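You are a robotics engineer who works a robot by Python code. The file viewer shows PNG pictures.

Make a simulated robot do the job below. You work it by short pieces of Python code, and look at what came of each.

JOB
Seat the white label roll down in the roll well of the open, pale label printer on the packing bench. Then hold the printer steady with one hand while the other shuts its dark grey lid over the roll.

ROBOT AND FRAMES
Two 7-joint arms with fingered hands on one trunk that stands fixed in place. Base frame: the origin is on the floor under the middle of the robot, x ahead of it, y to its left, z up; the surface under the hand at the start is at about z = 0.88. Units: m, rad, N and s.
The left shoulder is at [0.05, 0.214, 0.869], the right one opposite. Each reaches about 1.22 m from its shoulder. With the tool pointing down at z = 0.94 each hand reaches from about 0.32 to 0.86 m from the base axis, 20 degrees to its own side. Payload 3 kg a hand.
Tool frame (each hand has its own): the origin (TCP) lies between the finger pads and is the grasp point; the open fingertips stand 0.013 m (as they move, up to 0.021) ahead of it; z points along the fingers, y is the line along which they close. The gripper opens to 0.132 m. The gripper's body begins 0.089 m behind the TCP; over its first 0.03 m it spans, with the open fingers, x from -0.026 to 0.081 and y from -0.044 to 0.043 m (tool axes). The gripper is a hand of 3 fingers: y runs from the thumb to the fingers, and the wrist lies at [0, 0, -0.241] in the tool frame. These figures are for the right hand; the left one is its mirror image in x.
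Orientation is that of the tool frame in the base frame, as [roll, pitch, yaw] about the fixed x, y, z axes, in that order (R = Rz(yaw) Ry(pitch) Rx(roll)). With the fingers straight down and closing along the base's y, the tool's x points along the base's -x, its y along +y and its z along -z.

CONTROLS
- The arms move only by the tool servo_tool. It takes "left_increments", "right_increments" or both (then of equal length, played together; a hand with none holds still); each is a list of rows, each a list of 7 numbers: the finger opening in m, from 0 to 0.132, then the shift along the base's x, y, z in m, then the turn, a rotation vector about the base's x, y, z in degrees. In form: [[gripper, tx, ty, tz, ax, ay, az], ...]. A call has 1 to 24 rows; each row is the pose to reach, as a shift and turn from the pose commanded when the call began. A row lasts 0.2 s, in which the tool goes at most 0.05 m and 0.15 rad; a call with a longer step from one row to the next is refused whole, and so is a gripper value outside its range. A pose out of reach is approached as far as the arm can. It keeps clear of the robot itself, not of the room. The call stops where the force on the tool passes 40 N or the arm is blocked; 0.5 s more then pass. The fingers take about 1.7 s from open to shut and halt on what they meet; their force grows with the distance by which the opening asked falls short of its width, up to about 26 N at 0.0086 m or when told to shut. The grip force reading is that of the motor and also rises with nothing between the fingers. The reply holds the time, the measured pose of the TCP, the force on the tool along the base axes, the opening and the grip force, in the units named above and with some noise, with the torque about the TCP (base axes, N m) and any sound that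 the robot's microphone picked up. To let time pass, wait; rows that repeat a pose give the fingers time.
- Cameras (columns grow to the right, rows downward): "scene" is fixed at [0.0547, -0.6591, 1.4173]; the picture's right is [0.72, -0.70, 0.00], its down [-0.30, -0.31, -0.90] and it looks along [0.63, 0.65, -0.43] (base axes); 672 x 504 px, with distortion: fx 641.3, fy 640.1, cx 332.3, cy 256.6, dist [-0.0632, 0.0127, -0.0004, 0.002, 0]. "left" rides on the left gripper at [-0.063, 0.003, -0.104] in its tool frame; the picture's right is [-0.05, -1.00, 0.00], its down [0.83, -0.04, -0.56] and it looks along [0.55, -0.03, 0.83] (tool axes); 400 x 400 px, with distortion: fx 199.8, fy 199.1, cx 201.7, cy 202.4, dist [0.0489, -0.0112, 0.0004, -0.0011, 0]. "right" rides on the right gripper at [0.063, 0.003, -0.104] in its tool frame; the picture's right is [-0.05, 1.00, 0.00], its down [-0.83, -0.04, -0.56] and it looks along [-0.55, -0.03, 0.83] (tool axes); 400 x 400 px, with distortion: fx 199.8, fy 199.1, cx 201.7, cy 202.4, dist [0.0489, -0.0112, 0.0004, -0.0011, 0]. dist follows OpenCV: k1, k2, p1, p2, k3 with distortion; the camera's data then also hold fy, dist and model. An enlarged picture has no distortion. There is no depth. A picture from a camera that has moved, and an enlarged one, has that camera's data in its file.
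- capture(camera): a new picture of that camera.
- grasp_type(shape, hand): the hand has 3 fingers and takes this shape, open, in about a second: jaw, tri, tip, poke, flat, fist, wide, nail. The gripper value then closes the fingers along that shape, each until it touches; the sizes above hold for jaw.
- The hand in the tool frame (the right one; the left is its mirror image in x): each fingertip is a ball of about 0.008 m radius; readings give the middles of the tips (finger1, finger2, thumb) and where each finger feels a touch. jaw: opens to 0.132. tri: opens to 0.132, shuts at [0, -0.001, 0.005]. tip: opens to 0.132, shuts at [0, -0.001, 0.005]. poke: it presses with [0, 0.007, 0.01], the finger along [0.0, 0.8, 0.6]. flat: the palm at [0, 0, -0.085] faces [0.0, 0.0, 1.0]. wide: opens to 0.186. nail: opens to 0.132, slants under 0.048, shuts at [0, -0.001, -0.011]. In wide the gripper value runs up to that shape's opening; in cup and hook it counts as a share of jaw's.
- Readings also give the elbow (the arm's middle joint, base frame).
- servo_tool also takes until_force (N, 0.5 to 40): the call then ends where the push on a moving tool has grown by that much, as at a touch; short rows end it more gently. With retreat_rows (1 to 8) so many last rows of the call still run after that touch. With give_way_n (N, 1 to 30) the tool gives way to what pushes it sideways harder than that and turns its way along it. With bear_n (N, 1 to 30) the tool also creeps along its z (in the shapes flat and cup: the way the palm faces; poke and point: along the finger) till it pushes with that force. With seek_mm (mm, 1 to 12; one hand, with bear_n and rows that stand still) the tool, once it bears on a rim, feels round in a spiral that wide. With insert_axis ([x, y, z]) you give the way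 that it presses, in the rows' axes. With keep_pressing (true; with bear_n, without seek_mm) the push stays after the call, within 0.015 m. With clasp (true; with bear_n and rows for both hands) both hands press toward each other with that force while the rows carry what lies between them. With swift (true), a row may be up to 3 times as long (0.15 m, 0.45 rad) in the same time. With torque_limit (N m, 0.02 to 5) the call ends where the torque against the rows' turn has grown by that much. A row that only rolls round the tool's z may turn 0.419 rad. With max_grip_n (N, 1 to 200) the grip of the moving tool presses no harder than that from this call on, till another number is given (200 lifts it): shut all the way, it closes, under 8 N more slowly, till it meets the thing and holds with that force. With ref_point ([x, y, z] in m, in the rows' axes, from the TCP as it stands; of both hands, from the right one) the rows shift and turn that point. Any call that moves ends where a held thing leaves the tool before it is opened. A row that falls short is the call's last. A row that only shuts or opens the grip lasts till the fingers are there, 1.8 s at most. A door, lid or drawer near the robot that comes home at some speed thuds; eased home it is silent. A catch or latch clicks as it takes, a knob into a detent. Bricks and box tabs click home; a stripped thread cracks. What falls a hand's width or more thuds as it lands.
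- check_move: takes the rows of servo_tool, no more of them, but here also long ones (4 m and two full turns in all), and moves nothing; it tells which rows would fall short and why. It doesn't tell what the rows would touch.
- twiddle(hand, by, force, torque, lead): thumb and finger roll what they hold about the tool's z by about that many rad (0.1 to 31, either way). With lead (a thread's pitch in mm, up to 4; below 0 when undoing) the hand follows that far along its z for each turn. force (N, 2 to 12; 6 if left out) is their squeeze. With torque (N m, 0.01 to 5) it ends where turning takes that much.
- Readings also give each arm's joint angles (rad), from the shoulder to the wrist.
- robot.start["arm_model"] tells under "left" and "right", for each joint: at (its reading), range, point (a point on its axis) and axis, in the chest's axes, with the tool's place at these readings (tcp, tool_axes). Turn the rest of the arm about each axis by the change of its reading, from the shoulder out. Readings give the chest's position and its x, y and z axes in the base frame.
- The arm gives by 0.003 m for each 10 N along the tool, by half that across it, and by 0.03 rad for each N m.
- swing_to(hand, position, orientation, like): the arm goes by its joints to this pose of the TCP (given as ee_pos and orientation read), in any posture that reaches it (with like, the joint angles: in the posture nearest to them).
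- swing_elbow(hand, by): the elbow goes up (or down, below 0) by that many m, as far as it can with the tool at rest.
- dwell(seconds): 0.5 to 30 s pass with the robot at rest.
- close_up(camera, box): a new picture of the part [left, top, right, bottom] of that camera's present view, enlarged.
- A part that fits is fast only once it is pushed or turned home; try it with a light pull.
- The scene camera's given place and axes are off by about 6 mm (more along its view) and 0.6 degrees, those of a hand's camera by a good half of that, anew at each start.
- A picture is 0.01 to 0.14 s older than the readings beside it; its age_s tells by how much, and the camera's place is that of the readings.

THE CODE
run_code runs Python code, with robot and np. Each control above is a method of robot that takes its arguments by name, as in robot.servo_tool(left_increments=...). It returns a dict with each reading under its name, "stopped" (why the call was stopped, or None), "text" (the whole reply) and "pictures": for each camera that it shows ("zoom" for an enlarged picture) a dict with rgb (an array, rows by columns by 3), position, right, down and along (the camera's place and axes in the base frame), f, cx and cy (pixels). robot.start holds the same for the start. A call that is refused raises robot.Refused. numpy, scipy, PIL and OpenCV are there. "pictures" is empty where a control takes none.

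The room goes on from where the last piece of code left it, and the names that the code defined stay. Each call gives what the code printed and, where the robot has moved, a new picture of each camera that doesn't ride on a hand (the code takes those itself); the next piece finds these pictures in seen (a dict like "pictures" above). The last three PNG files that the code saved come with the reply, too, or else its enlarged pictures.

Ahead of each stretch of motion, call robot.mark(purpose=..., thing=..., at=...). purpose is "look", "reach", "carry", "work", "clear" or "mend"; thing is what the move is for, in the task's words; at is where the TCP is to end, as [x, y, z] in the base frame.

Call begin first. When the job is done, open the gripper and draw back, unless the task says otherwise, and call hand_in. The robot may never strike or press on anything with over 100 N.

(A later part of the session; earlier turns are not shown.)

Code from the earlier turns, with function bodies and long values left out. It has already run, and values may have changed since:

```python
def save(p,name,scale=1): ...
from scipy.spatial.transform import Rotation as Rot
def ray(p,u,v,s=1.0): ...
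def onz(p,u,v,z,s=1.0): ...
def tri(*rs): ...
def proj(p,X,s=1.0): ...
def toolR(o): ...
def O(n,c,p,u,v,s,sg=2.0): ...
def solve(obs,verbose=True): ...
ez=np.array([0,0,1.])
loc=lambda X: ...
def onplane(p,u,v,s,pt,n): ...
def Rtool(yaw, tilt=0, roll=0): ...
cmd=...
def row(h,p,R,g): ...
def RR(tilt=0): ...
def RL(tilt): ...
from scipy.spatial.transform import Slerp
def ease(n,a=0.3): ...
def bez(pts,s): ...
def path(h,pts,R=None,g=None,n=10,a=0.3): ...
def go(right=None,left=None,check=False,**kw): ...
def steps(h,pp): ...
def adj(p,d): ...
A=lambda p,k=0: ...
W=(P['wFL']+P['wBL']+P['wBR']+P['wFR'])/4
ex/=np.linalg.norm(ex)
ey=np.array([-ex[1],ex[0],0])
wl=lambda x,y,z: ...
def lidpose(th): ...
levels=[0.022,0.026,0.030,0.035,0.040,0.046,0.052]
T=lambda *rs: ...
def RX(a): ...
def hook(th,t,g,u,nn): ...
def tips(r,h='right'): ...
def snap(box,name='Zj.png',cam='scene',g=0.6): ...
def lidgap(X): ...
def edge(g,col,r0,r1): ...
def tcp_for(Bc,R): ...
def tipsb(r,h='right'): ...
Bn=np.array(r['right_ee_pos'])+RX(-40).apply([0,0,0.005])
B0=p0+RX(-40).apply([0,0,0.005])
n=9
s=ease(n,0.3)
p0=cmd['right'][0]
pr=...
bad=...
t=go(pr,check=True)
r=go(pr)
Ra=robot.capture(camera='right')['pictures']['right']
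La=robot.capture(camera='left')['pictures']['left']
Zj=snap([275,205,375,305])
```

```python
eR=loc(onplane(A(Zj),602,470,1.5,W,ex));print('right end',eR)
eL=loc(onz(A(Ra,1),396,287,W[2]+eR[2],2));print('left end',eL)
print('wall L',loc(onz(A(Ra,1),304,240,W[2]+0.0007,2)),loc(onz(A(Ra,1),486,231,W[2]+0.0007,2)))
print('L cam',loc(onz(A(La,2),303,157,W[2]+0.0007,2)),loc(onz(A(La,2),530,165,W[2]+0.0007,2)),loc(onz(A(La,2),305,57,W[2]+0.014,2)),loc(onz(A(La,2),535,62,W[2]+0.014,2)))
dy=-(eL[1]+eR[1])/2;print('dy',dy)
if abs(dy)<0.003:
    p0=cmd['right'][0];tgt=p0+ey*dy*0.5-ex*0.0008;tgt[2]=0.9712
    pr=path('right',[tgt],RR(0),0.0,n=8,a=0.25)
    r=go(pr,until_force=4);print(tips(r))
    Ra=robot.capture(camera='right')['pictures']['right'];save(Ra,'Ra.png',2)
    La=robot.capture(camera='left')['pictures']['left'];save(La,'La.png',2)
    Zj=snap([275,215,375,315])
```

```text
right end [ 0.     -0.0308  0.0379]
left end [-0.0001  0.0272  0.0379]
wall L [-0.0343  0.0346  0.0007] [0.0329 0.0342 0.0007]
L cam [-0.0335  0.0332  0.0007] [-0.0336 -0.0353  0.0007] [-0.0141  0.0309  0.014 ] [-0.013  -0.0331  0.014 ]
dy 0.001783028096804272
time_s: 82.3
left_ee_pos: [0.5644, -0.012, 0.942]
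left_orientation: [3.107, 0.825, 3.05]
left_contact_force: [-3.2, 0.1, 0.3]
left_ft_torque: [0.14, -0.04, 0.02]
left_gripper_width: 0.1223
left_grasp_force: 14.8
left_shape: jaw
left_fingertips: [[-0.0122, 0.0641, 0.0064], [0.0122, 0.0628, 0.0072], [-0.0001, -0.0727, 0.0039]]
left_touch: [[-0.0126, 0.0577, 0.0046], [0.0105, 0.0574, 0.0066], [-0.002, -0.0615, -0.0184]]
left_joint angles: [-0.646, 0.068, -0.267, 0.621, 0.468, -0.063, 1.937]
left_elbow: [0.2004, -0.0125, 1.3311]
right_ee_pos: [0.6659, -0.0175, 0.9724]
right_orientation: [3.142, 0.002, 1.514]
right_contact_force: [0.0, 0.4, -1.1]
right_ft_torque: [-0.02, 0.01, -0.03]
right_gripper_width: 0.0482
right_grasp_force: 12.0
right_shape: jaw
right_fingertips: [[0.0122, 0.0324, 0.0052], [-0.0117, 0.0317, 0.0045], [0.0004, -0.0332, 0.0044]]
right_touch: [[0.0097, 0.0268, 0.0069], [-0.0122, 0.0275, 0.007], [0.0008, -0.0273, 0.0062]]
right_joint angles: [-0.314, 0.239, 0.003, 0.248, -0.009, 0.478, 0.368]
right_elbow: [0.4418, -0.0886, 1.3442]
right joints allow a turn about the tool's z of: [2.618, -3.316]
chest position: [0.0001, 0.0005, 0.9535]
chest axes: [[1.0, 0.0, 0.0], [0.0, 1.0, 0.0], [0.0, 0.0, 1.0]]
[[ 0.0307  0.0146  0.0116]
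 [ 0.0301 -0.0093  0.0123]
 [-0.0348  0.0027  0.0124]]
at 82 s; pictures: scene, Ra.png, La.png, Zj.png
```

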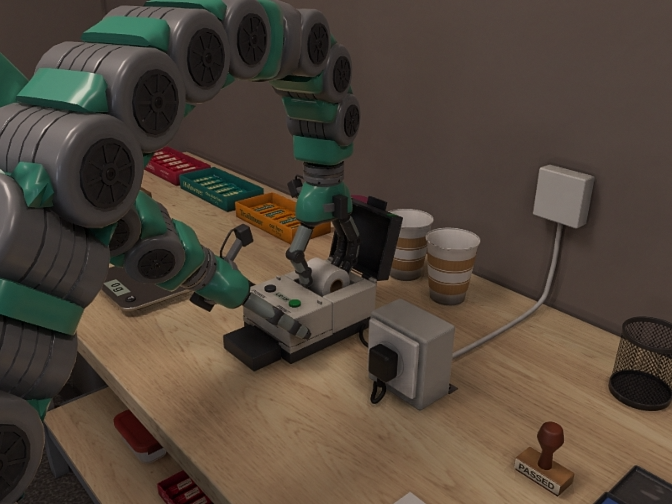

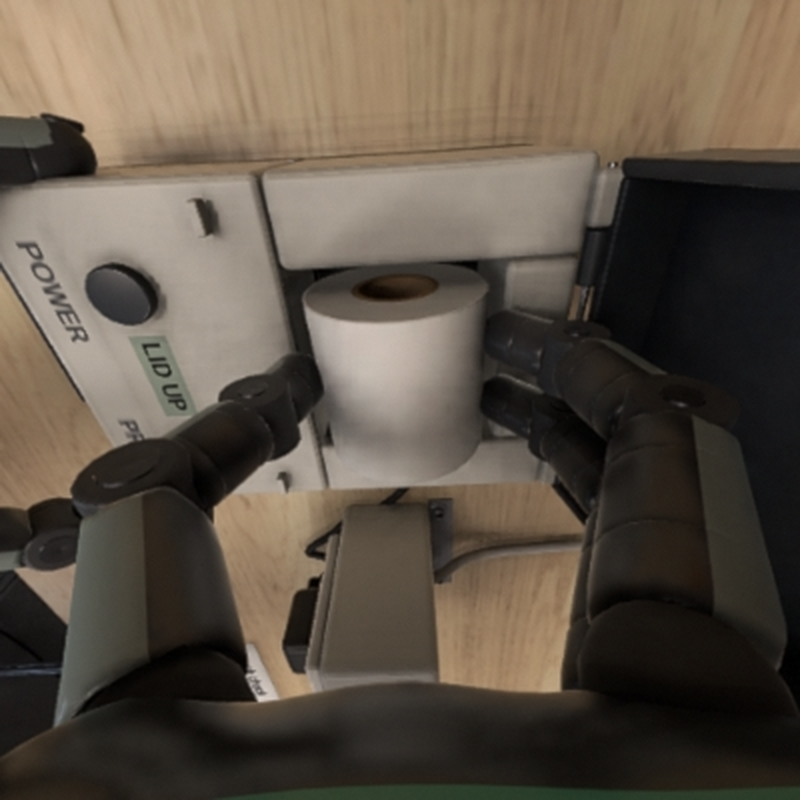

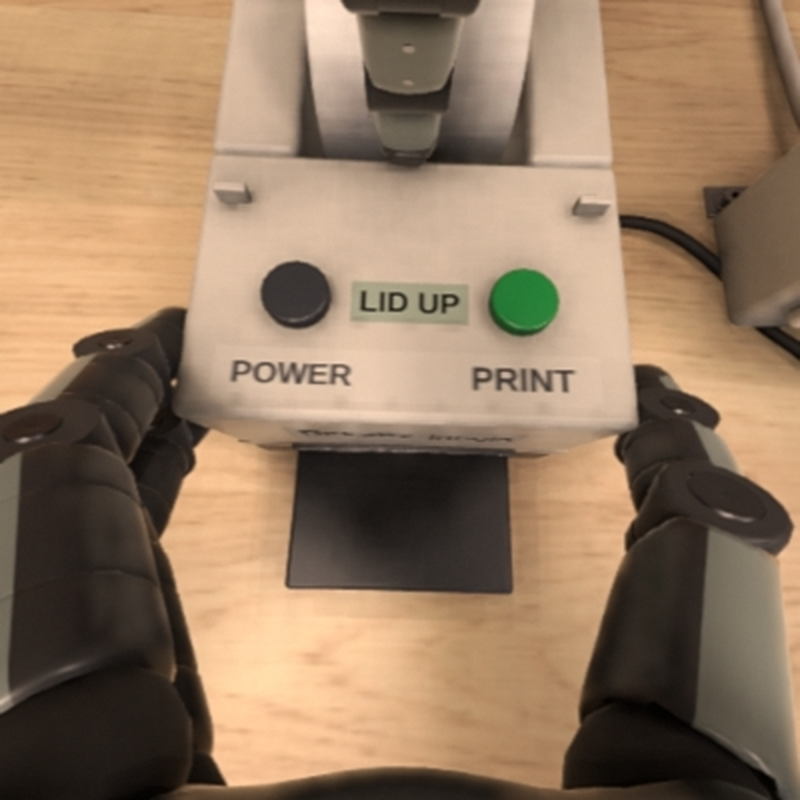

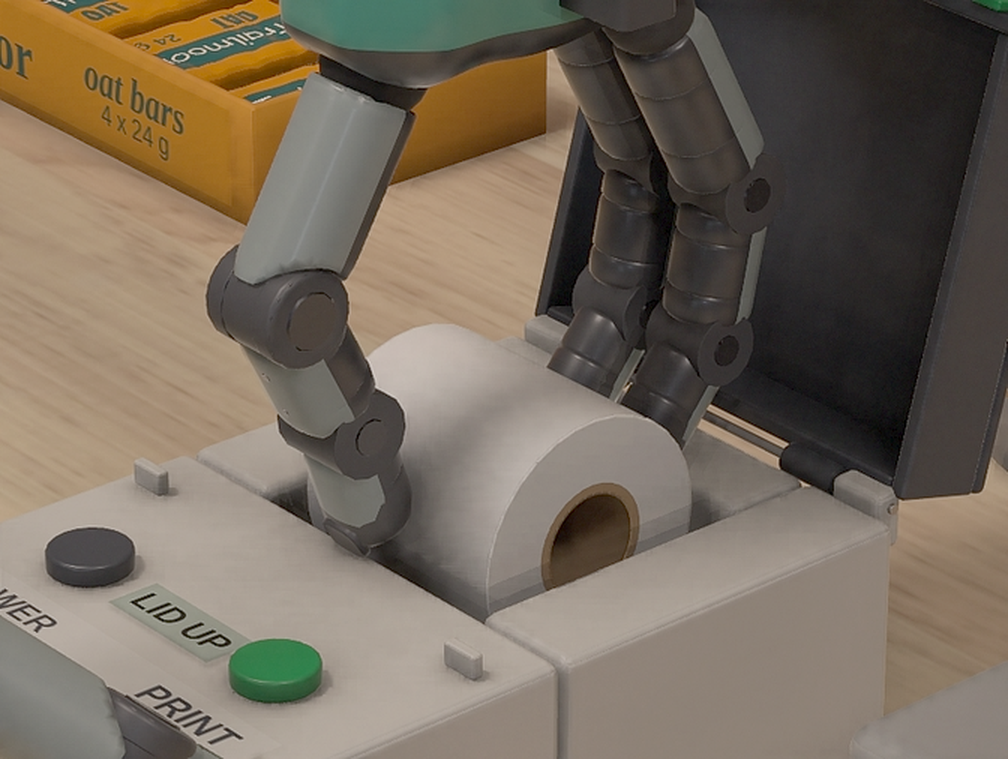

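```python
robot.mark(purpose='clear',thing='white label roll',at=[0.6665,-0.018,0.9735])
p=cmd['right'][0]+np.array([0.0005,0,0.0012])
r=go([(p,RR(),0.056),(p,RR(),0.063)])
Ra=robot.capture(camera='right')['pictures']['right'];save(Ra,'Ra.png',2)
La=robot.capture(camera='left')['pictures']['left'];save(La,'La.png',2)
Zj=snap([275,215,375,315])
```

```text
time_s: 83.6
left_ee_pos: [0.5644, -0.012, 0.942]
left_orientation: [3.107, 0.825, 3.05]
left_contact_force: [-1.9, 0.5, -0.1]
left_ft_torque: [0.13, -0.07, 0.01]
left_gripper_width: 0.1223
left_grasp_force: 14.8
left_shape: jaw
left_fingertips: [[-0.0122, 0.0641, 0.0064], [0.0122, 0.0628, 0.0072], [-0.0001, -0.0727, 0.0039]]
left_touch: [[-0.0124, 0.0576, 0.0052], [0.0113, 0.0582, 0.0073], [-0.0022, -0.0622, -0.0184]]
left_joint angles: [-0.646, 0.068, -0.267, 0.621, 0.469, -0.063, 1.937]
left_elbow: [0.2004, -0.0125, 1.3311]
right_ee_pos: [0.6684, -0.0173, 0.9731]
right_orientation: [3.142, 0.002, 1.514]
right_contact_force: [-0.8, -0.2, -0.4]
right_ft_torque: [0.01, 0.01, 0.0]
right_gripper_width: 0.0624
right_grasp_force: 0.0
right_shape: jaw
right_fingertips: [[0.0111, 0.0381, 0.0054], [-0.0115, 0.0394, 0.0046], [0.0001, -0.0405, 0.0043]]
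right_joint angles: [-0.314, 0.239, 0.003, 0.246, -0.009, 0.48, 0.368]
right_elbow: [0.4425, -0.0898, 1.3428]
right joints allow a turn about the tool's z of: [2.618, -3.316]
chest position: [0.0001, 0.0005, 0.9535]
chest axes: [[1.0, 0.0, 0.0], [0.0, 1.0, 0.0], [0.0, 0.0, 1.0]]
at 84 s; pictures: scene, Ra.png, La.png, Zj.png
```

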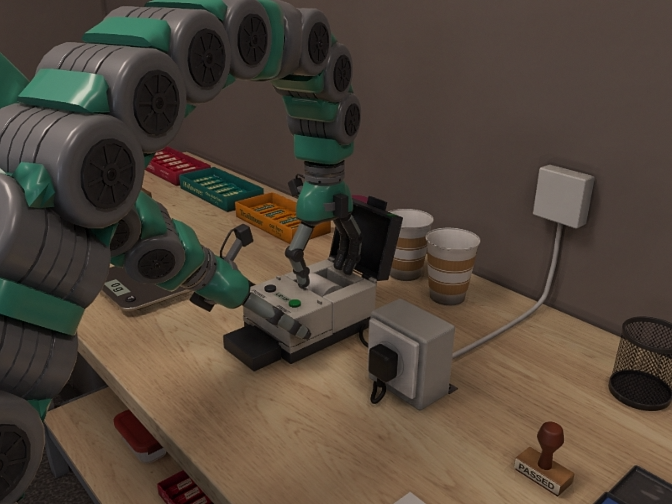

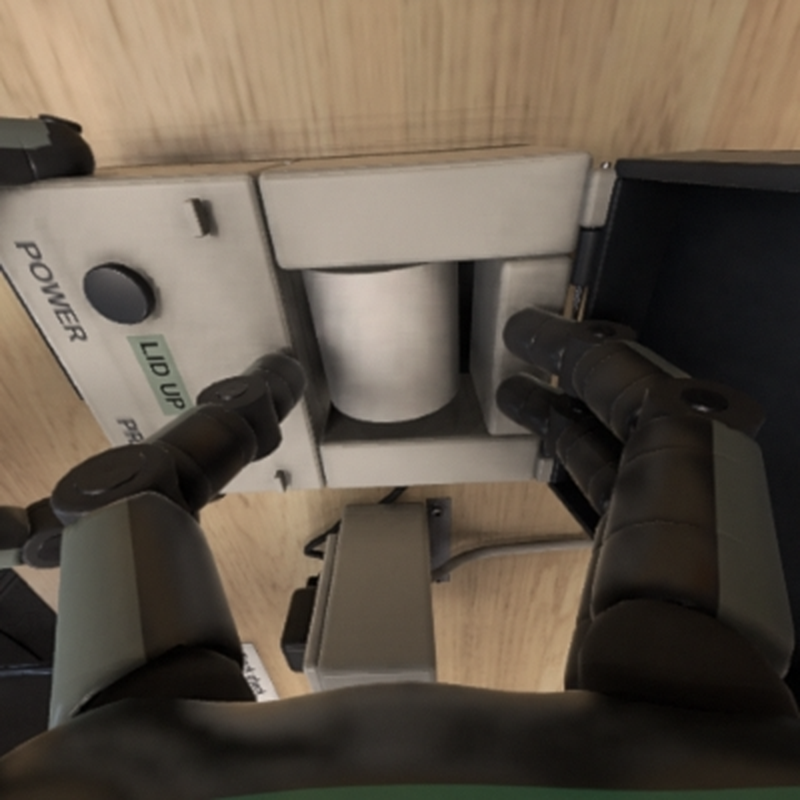

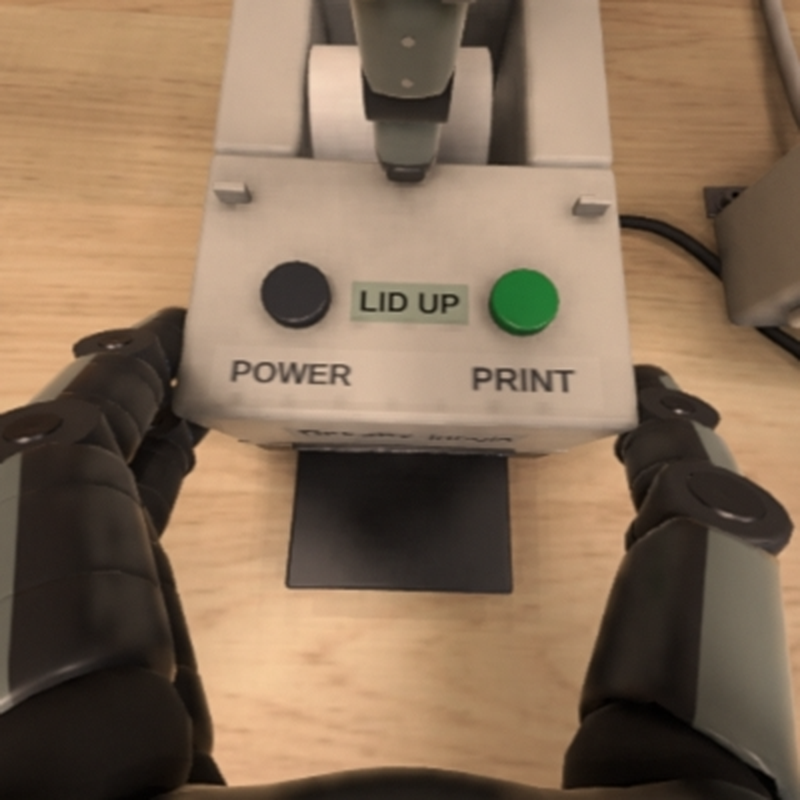

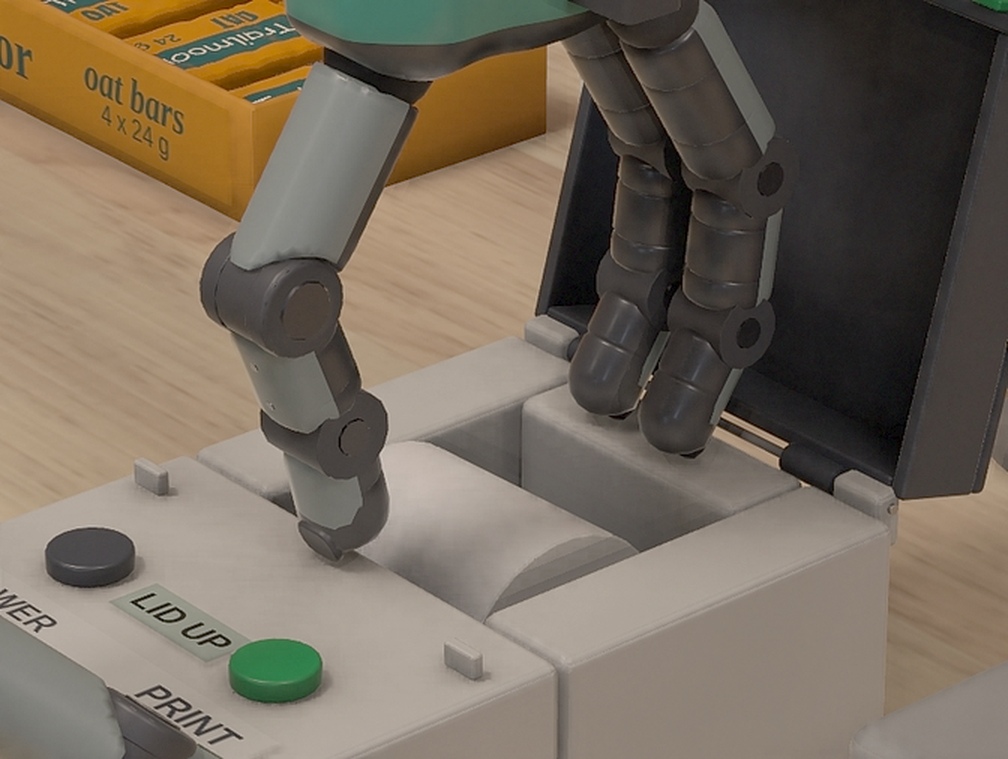

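```python
n=18;s=ease(n,0.25)
ps=bez([cmd['right'][0],wl(0,0.001,0.12),wl(-0.01,0,0.15),wl(0.04,0,0.16),wl(0.10,0,0.17),wl(0.097,0,0.125),wl(0.091,0,0.09)],s)
pr=[(ps[i],RR(13*np.clip((s[i]-0.2)/0.55,0,1)),0.063 if i<2 else (0.057 if i<5 else 0.052)) for i in range(n)]
pts=lambda q:([0,q[2]/2+0.010,0.016],[0,q[2]/2+0.0,0.005],[0,q[2]/2+0.026,-0.012],[0,0.066,-0.045],[0,-q[2]/2-0.010,0.015],[0,-q[2]/2,0.004])
gaps=[min(lidgap(q[0]+q[1].apply(v)) for v in pts(q)) for q in pr];print(np.round(gaps,3));print(np.round([loc(q[0])[[0,2]] for q in pr],3).tolist())
t=go(pr,check=True);print(steps('right',pr),t)
if t.startswith('every') and min(gaps[2:-5])>0.009 and min(gaps)>0.003:
    robot.mark(purpose='reach',thing='dark grey lid',at=[float(x) for x in pr[-1][0]])
    r=go(pr);print(tips(r))
    Ra=robot.capture(camera='right')['pictures']['right'];save(Ra,'Ra.png',2)
    La=robot.capture(camera='left')['pictures']['left'];save(La,'La.png',2)
    Zj=snap([255,165,425,335])
```

```text
[0.026 0.028 0.025 0.016 0.02  0.029 0.032 0.037 0.033 0.033 0.033 0.028
 0.024 0.016 0.009 0.011 0.012 0.012]
[[-0.001, 0.019], [-0.001, 0.025], [-0.001, 0.036], [-0.001, 0.052], [-0.001, 0.07], [0.0, 0.088], [0.002, 0.105], [0.008, 0.122], [0.018, 0.137], [0.033, 0.146], [0.05, 0.15], [0.068, 0.149], [0.083, 0.14], [0.091, 0.125], [0.093, 0.109], [0.092, 0.098], [0.091, 0.092], [0.091, 0.09]]
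(np.float64(0.017786030969033365), 0.02957412081447589) every row is in reach
right fingertips at the last pose, as now bent (base frame): [[0.798, -0.015, 1.05], [0.797, -0.039, 1.05], [0.72, -0.022, 1.033]]
time_s: 87.7
left_ee_pos: [0.5644, -0.012, 0.942]
left_orientation: [3.105, 0.826, 3.051]
left_contact_force: [-2.4, 1.4, 0.6]
left_ft_torque: [0.16, -0.04, 0.01]
left_gripper_width: 0.1223
left_grasp_force: 15.1
left_shape: jaw
left_fingertips: [[-0.0122, 0.0641, 0.0064], [0.0122, 0.0628, 0.0072], [-0.0001, -0.0727, 0.0039]]
left_touch: [[-0.0123, 0.0581, 0.0051], [0.0107, 0.0586, 0.0076], [-0.0018, -0.0614, -0.0178]]
left_joint angles: [-0.646, 0.068, -0.267, 0.621, 0.469, -0.063, 1.937]
left_elbow: [0.2004, -0.0125, 1.3311]
right_ee_pos: [0.7575, -0.0251, 1.0463]
right_orientation: [2.913, 0.0, 1.511]
right_contact_force: [-0.4, -0.4, -0.7]
right_ft_torque: [0.01, 0.02, -0.04]
right_gripper_width: 0.0528
right_grasp_force: 0.1
right_shape: jaw
right_fingertips: [[0.0126, 0.0339, 0.0041], [-0.0118, 0.0337, 0.0053], [-0.0002, -0.035, 0.0037]]
right_joint angles: [-0.267, 0.262, -0.021, 0.168, -0.051, 0.49, 0.356]
right_elbow: [0.4523, -0.0898, 1.35]
right joints allow a turn about the tool's z of: [2.618, -3.316]
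chest position: [0.0001, 0.0005, 0.9535]
chest axes: [[1.0, 0.0, 0.0], [0.0, 1.0, 0.0], [0.0, 0.0, 1.0]]
[[ 0.1242  0.0128  0.0944]
 [ 0.1243 -0.0116  0.0932]
 [ 0.057   0.      0.0792]]
at 88 s; pictures: scene, Ra.png, La.png, Zj.png
```

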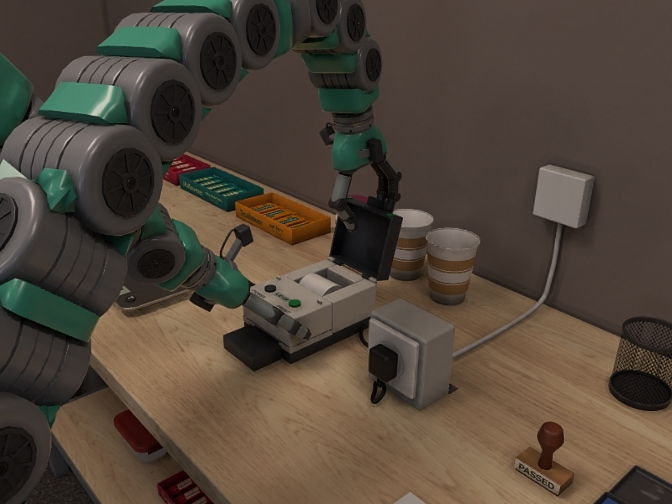

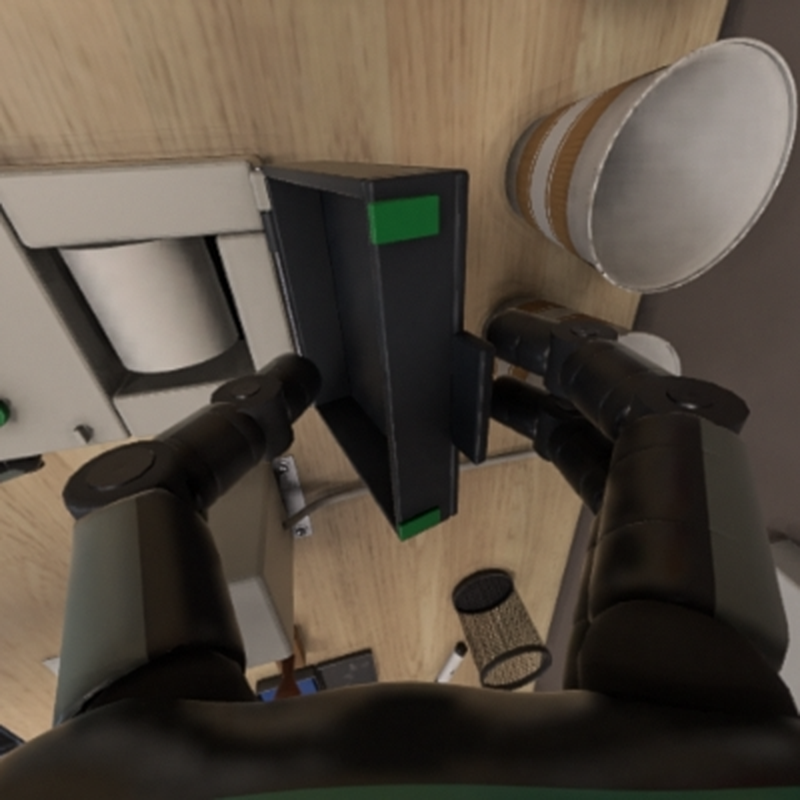

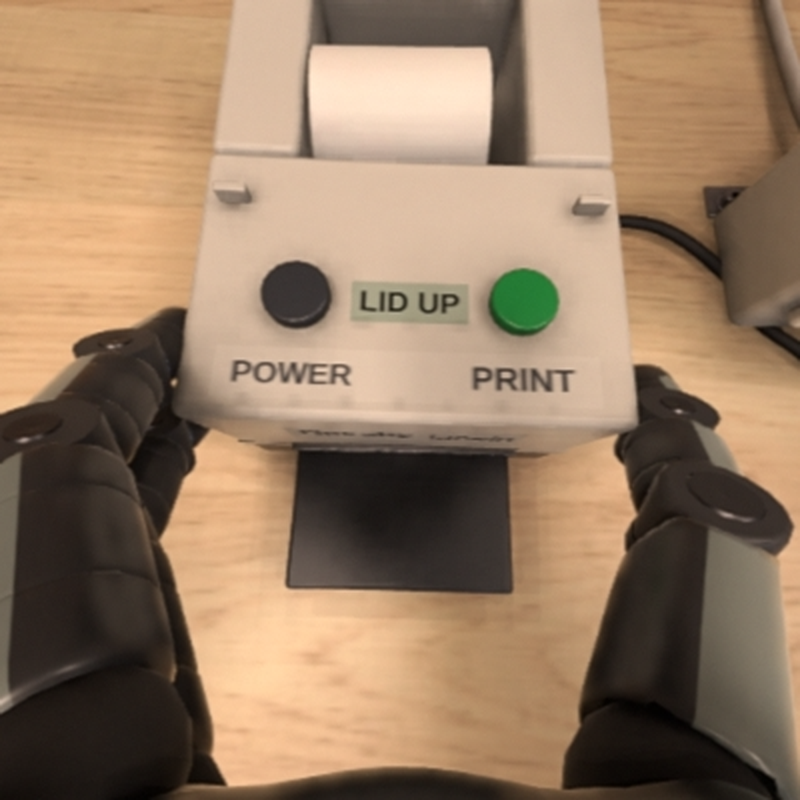

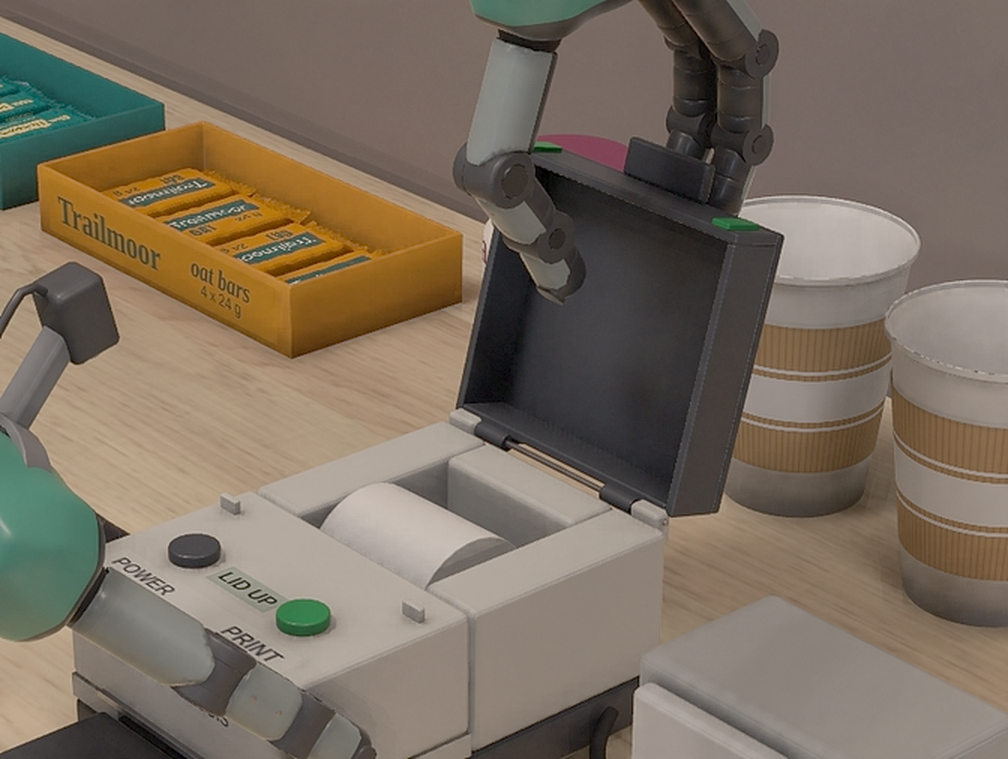

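```python
n=18;s=ease(n,0.22);ths=108-(108-12)*s;pr=[];p0=loc(cmd['right'][0])[[0,2]]
for th in ths:
    C,t,g,_,_,_=lidpose(th)
    C=C+np.array([0,0.006])*np.clip((th-88)/17,0,1)
    if th>105: C=C+(p0-C)*(th-105)/3
    pr.append((wl(C[0],0,C[1]),RR(t),min([l for l in levels if l>=g-0.0012]+[0.052])))
t=go(pr,check=True);assert t.startswith('every'),t
robot.mark(purpose='work',thing='dark grey lid',at=[float(x) for x in wl(-0.053,0,0.045)])
r=go(pr)
assert not r['stopped'] and len(r.get('left_touch',[]))==3
p0=loc(cmd['right'][0])
zs=[0.062,0.058,0.0545,0.0515,0.049,0.047,0.045,0.043,0.041,0.039,0.037]
pr=[(wl(p0[0]+(-0.053-p0[0])*min(1,(p0[2]-z)/(p0[2]-0.045)),0,z),RR(-7.7-1.3*min(1,(p0[2]-z)/0.02)),0.022) for z in zs]
r=go(pr,until_force=15)
print(loc(np.array(r['right_ee_pos'])))
La=robot.capture(camera='left')['pictures']['left'];save(La,'La.png',2)
Zj=snap([235,205,405,355])
```

```text
time_s: 91.4
left_ee_pos: [0.5643, -0.012, 0.942]
left_orientation: [3.105, 0.826, 3.051]
left_contact_force: [-1.4, 0.6, -0.5]
left_ft_torque: [0.17, -0.04, -0.01]
left_gripper_width: 0.1223
left_grasp_force: 14.8
left_shape: jaw
left_fingertips: [[-0.0122, 0.0641, 0.0064], [0.0122, 0.0628, 0.0072], [-0.0001, -0.0727, 0.0039]]
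left_touch: [[-0.012, 0.0575, 0.0049], [0.0109, 0.0579, 0.0071], [-0.0019, -0.0623, -0.0181]]
left_joint angles: [-0.646, 0.068, -0.267, 0.621, 0.469, -0.063, 1.937]
left_elbow: [0.2004, -0.0125, 1.3311]
right_ee_pos: [0.6217, -0.0163, 1.0228]
right_orientation: [-3.009, 0.005, 1.516]
right_contact_force: [1.0, 1.4, 0.4]
right_ft_torque: [0.0, -0.02, -0.01]
right_gripper_width: 0.0231
right_grasp_force: 0.1
right_shape: jaw
right_fingertips: [[0.0118, 0.0189, 0.005], [-0.0116, 0.0192, 0.0056], [0.0006, -0.0201, 0.0046]]
right_joint angles: [-0.318, 0.227, 0.007, 0.22, 0.031, 0.569, 0.37]
right_elbow: [0.4273, -0.096, 1.3704]
right joints allow a turn about the tool's z of: [2.618, -3.316]
chest position: [0.0001, 0.0005, 0.9535]
chest axes: [[1.0, 0.0, 0.0], [0.0, 1.0, 0.0], [0.0, 0.0, 1.0]]
time_s: 94.3
left_ee_pos: [0.5638, -0.0112, 0.9427]
left_orientation: [3.103, 0.828, 3.05]
left_contact_force: [-0.3, 0.7, 0.1]
left_ft_torque: [0.04, -0.01, 0.0]
left_gripper_width: 0.1223
left_grasp_force: 15.9
left_shape: jaw
left_fingertips: [[-0.0118, 0.0628, 0.0074], [0.0122, 0.0628, 0.0072], [-0.0001, -0.0727, 0.0039]]
left_touch: [[-0.0124, 0.0582, 0.0044], [0.0109, 0.0581, 0.0063], [-0.0022, -0.0617, -0.018]]
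left_joint angles: [-0.648, 0.068, -0.269, 0.621, 0.469, -0.063, 1.937]
left_elbow: [0.1993, -0.0147, 1.3309]
right_ee_pos: [0.6157, -0.0173, 1.002]
right_orientation: [-2.995, 0.0, 1.514]
right_contact_force: [0.4, -0.7, 5.7]
right_ft_torque: [-0.03, -0.08, -0.02]
right_gripper_width: 0.0217
right_grasp_force: 0.1
right_shape: jaw
right_fingertips: [[0.0118, 0.0189, 0.005], [-0.0117, 0.0186, 0.0058], [0.0006, -0.0201, 0.0046]]
right_touch: [[0.0118, 0.0174, 0.0143], [-0.0119, 0.0173, 0.0147], -]
right_joint angles: [-0.319, 0.229, 0.01, 0.236, 0.037, 0.55, 0.365]
right_elbow: [0.429, -0.0951, 1.3619]
right joints allow a turn about the tool's z of: [2.618, -3.316]
chest position: [-0.0, 0.0005, 0.9535]
chest axes: [[1.0, 0.0, 0.0001], [0.0, 1.0, 0.0], [-0.0001, 0.0, 1.0]]
heard: click
stopped in row 11 (right hand): the force on the tool changed by as much as was asked; the commanded pose now lies on the row's line, as far along as the tool got
[-0.0518 -0.0004  0.0464]
at 94 s; pictures: scene, La.png, Zj.png
```

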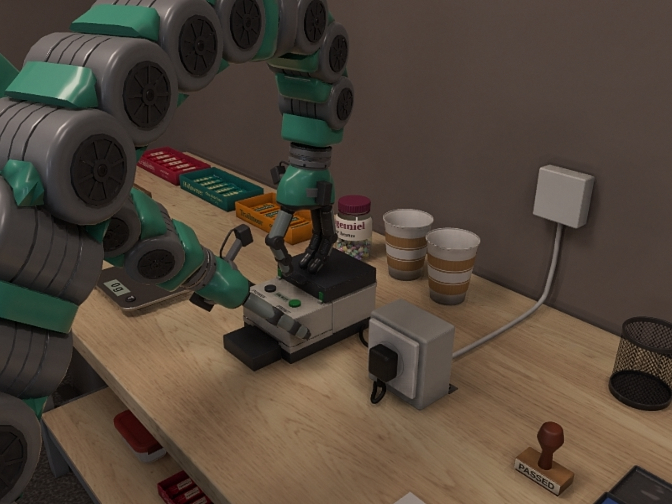

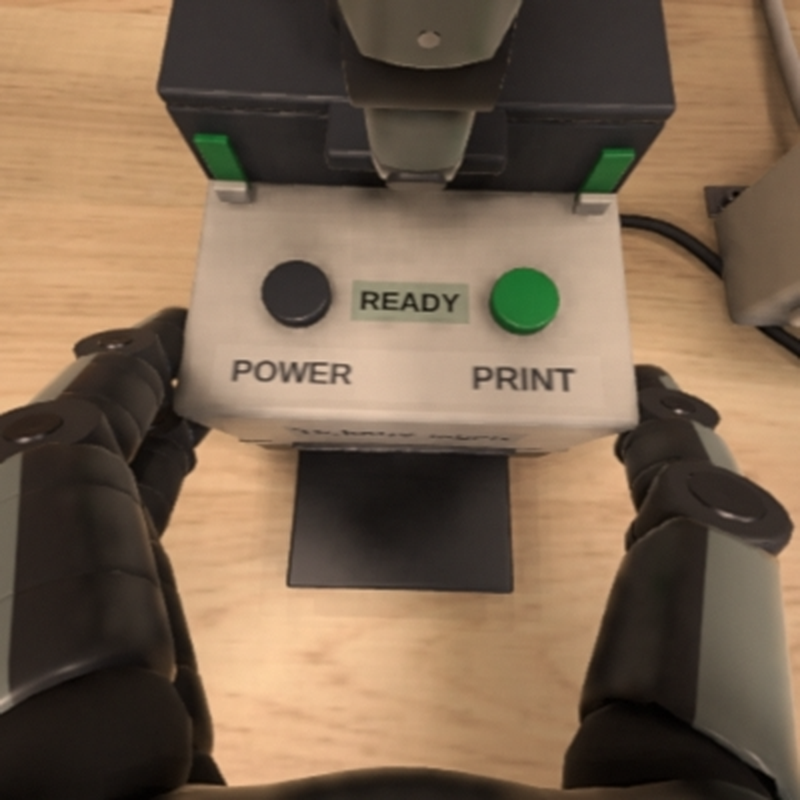

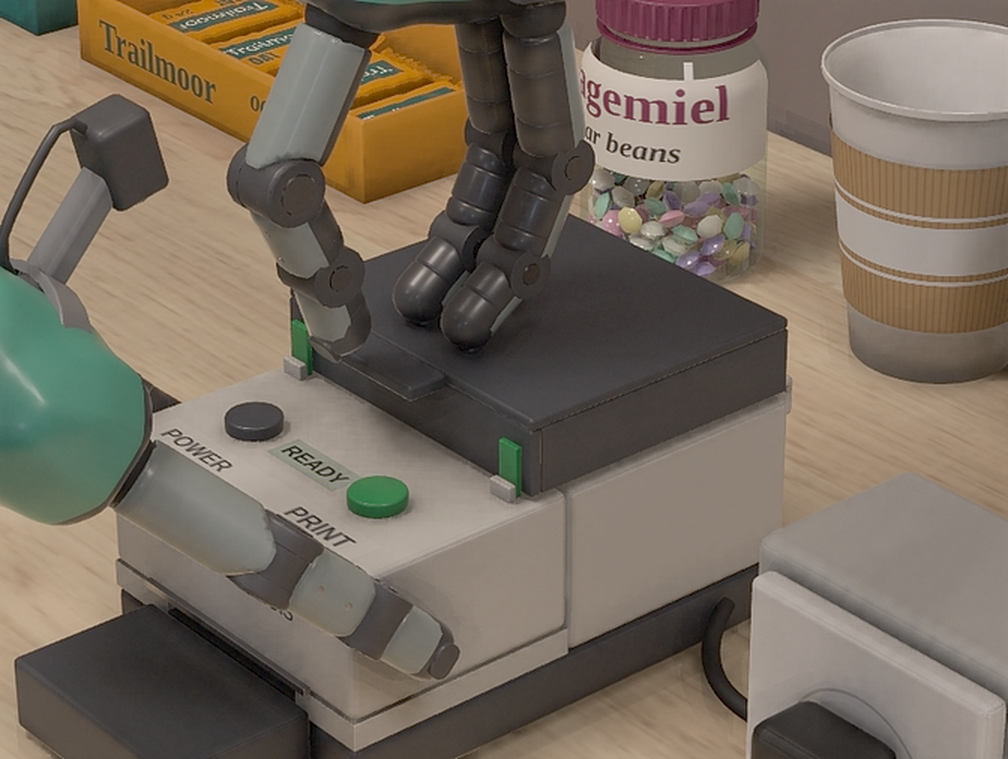

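```python
n=15
p0=cmd['right'][0];s=ease(n,0.3)
ps=bez([p0,p0+ez*0.08,[0.62,-0.09,1.11],[0.59,-0.19,1.13]],s);Rs=Slerp([0,1],Rot.concatenate([cmd['right'][1],RR(5)]))(np.clip(s,0,1))
pr=[(ps[i],Rs[i],0.022 if i<6 else min(0.132,0.022+0.016*(i-5))) for i in range(n)]
q0,Rl,g0=cmd['left'];zt_=Rl.apply([0,0,1]);m=n-4;s2=ease(m,0.35)
ql=bez([q0,q0-zt_*0.07,[0.505,0.0,1.02],[0.495,0.07,1.07]],s2);Rl2=Slerp([0,1],Rot.concatenate([Rl,RL(32)]))(np.clip((s2-0.2)/0.8,0,1))
pl=[(q0,Rl,g0),(q0,Rl,0.132),(q0,Rl,0.132),(q0,Rl,0.132)]+[(ql[i],Rl2[i],0.132) for i in range(m)]
t=go(pr,pl,check=True);print(steps('right',pr),steps('left',pl),t)
if t.startswith('every'):
    robot.mark(purpose='clear',thing='label printer',at=[0.59,-0.19,1.13])
    r=go(pr,pl)
    La=robot.capture(camera='left')['pictures']['left'];save(La,'La.png',2)
    Ra=robot.capture(camera='right')['pictures']['right'];save(Ra,'Ra.png',2)
    Zj=snap([210,180,430,380],g=0.8)
```

```text
(np.float64(0.021735278918839484), 0.022316240407261382) (np.float64(0.024224332835640787), 0.04343372571971904) every row is in reach
left fingertips at the last pose, as now bent (base frame): [[0.509, 0.134, 1.074], [0.489, 0.136, 1.061], [0.488, -0.001, 1.067]]
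right fingertips at the last pose, as now bent (base frame): [[0.609, -0.178, 1.125], [0.608, -0.202, 1.124], [0.569, -0.188, 1.122]]
time_s: 97.8
left_ee_pos: [0.4911, 0.0721, 1.0729]
left_orientation: [3.116, 0.569, 3.056]
left_contact_force: [0.6, 0.0, -0.5]
left_ft_torque: [-0.01, 0.0, -0.01]
left_gripper_width: 0.132
left_grasp_force: 0.0
left_shape: jaw
left_fingertips: [[-0.0128, 0.075, 0.0054], [0.0119, 0.0727, 0.005], [0.0001, -0.0759, 0.0041]]
left_joint angles: [-0.387, -0.065, -0.185, 0.564, 0.311, 0.187, 1.689]
left_elbow: [0.1217, 0.1056, 1.437]
right_ee_pos: [0.5889, -0.1882, 1.1278]
right_orientation: [3.06, 0.002, 1.512]
right_contact_force: [0.2, -0.4, -0.7]
right_ft_torque: [0.01, -0.01, 0.0]
right_gripper_width: 0.1258
right_grasp_force: 0.1
right_shape: jaw
right_fingertips: [[0.0117, 0.0729, 0.0057], [-0.0118, 0.0727, 0.0062], [0.0002, -0.0742, 0.004]]
right_joint angles: [-0.143, 0.103, 0.058, 0.297, -0.124, 0.518, 0.157]
right_elbow: [0.3204, -0.208, 1.4533]
left joints allow a turn about the tool's z of: [5.76, -1.745]
right joints allow a turn about the tool's z of: [3.142, -3.316]
chest position: [0.0001, 0.0005, 0.9535]
chest axes: [[1.0, 0.0, 0.0], [0.0, 1.0, 0.0], [0.0, 0.0, 1.0]]
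at 98 s; pictures: scene, La.png, Ra.png, Zj.png
```

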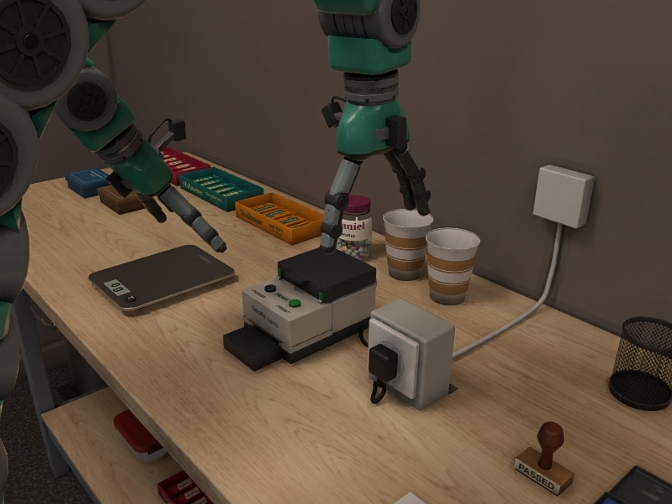

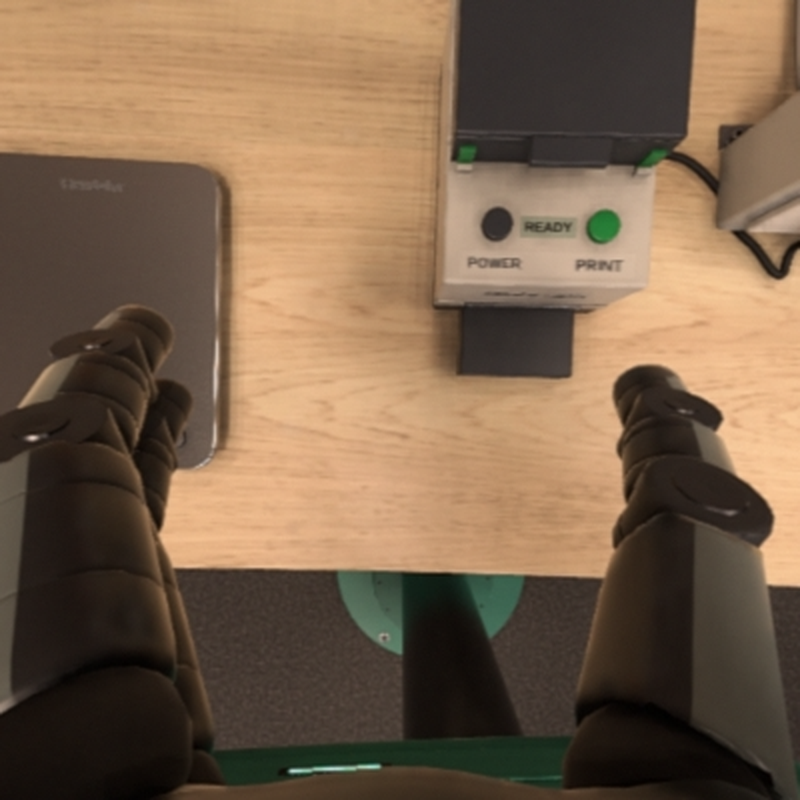

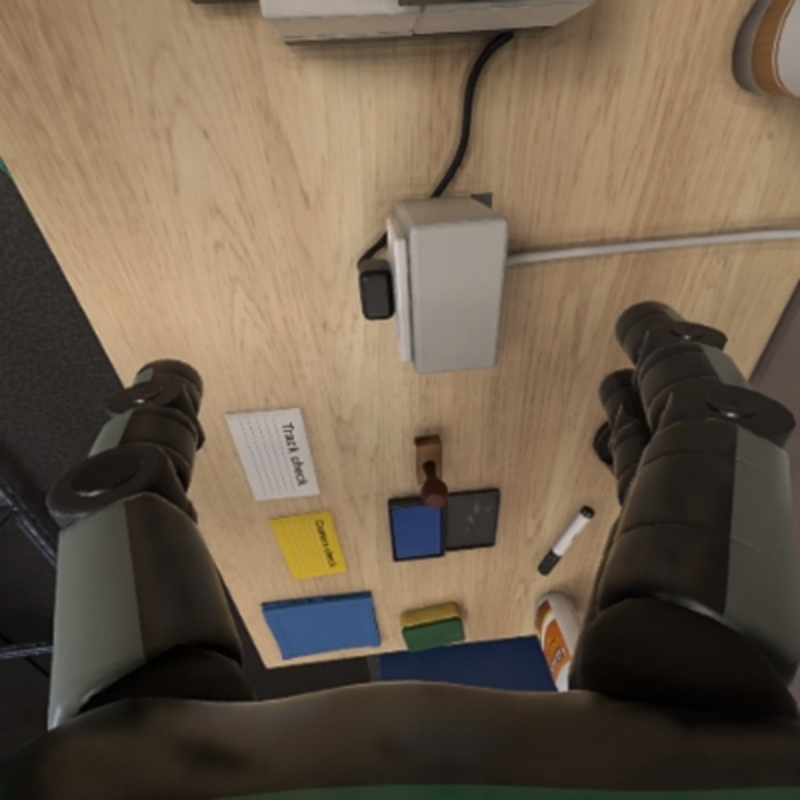

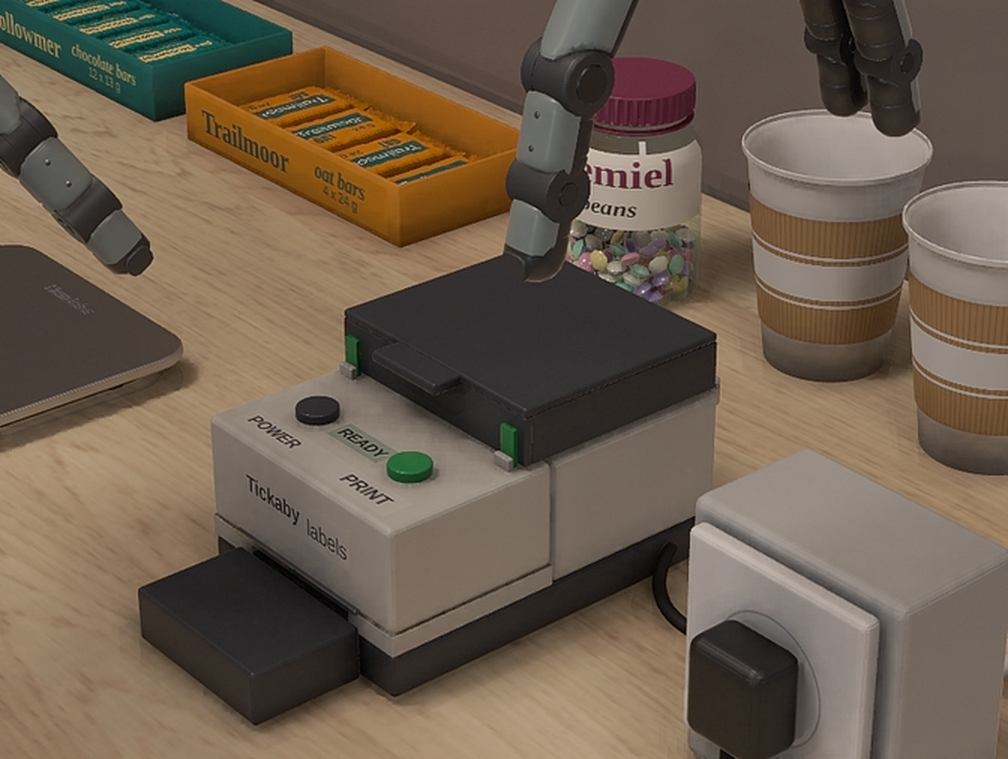

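Request:
hand_in()

```text
Handed in.
```

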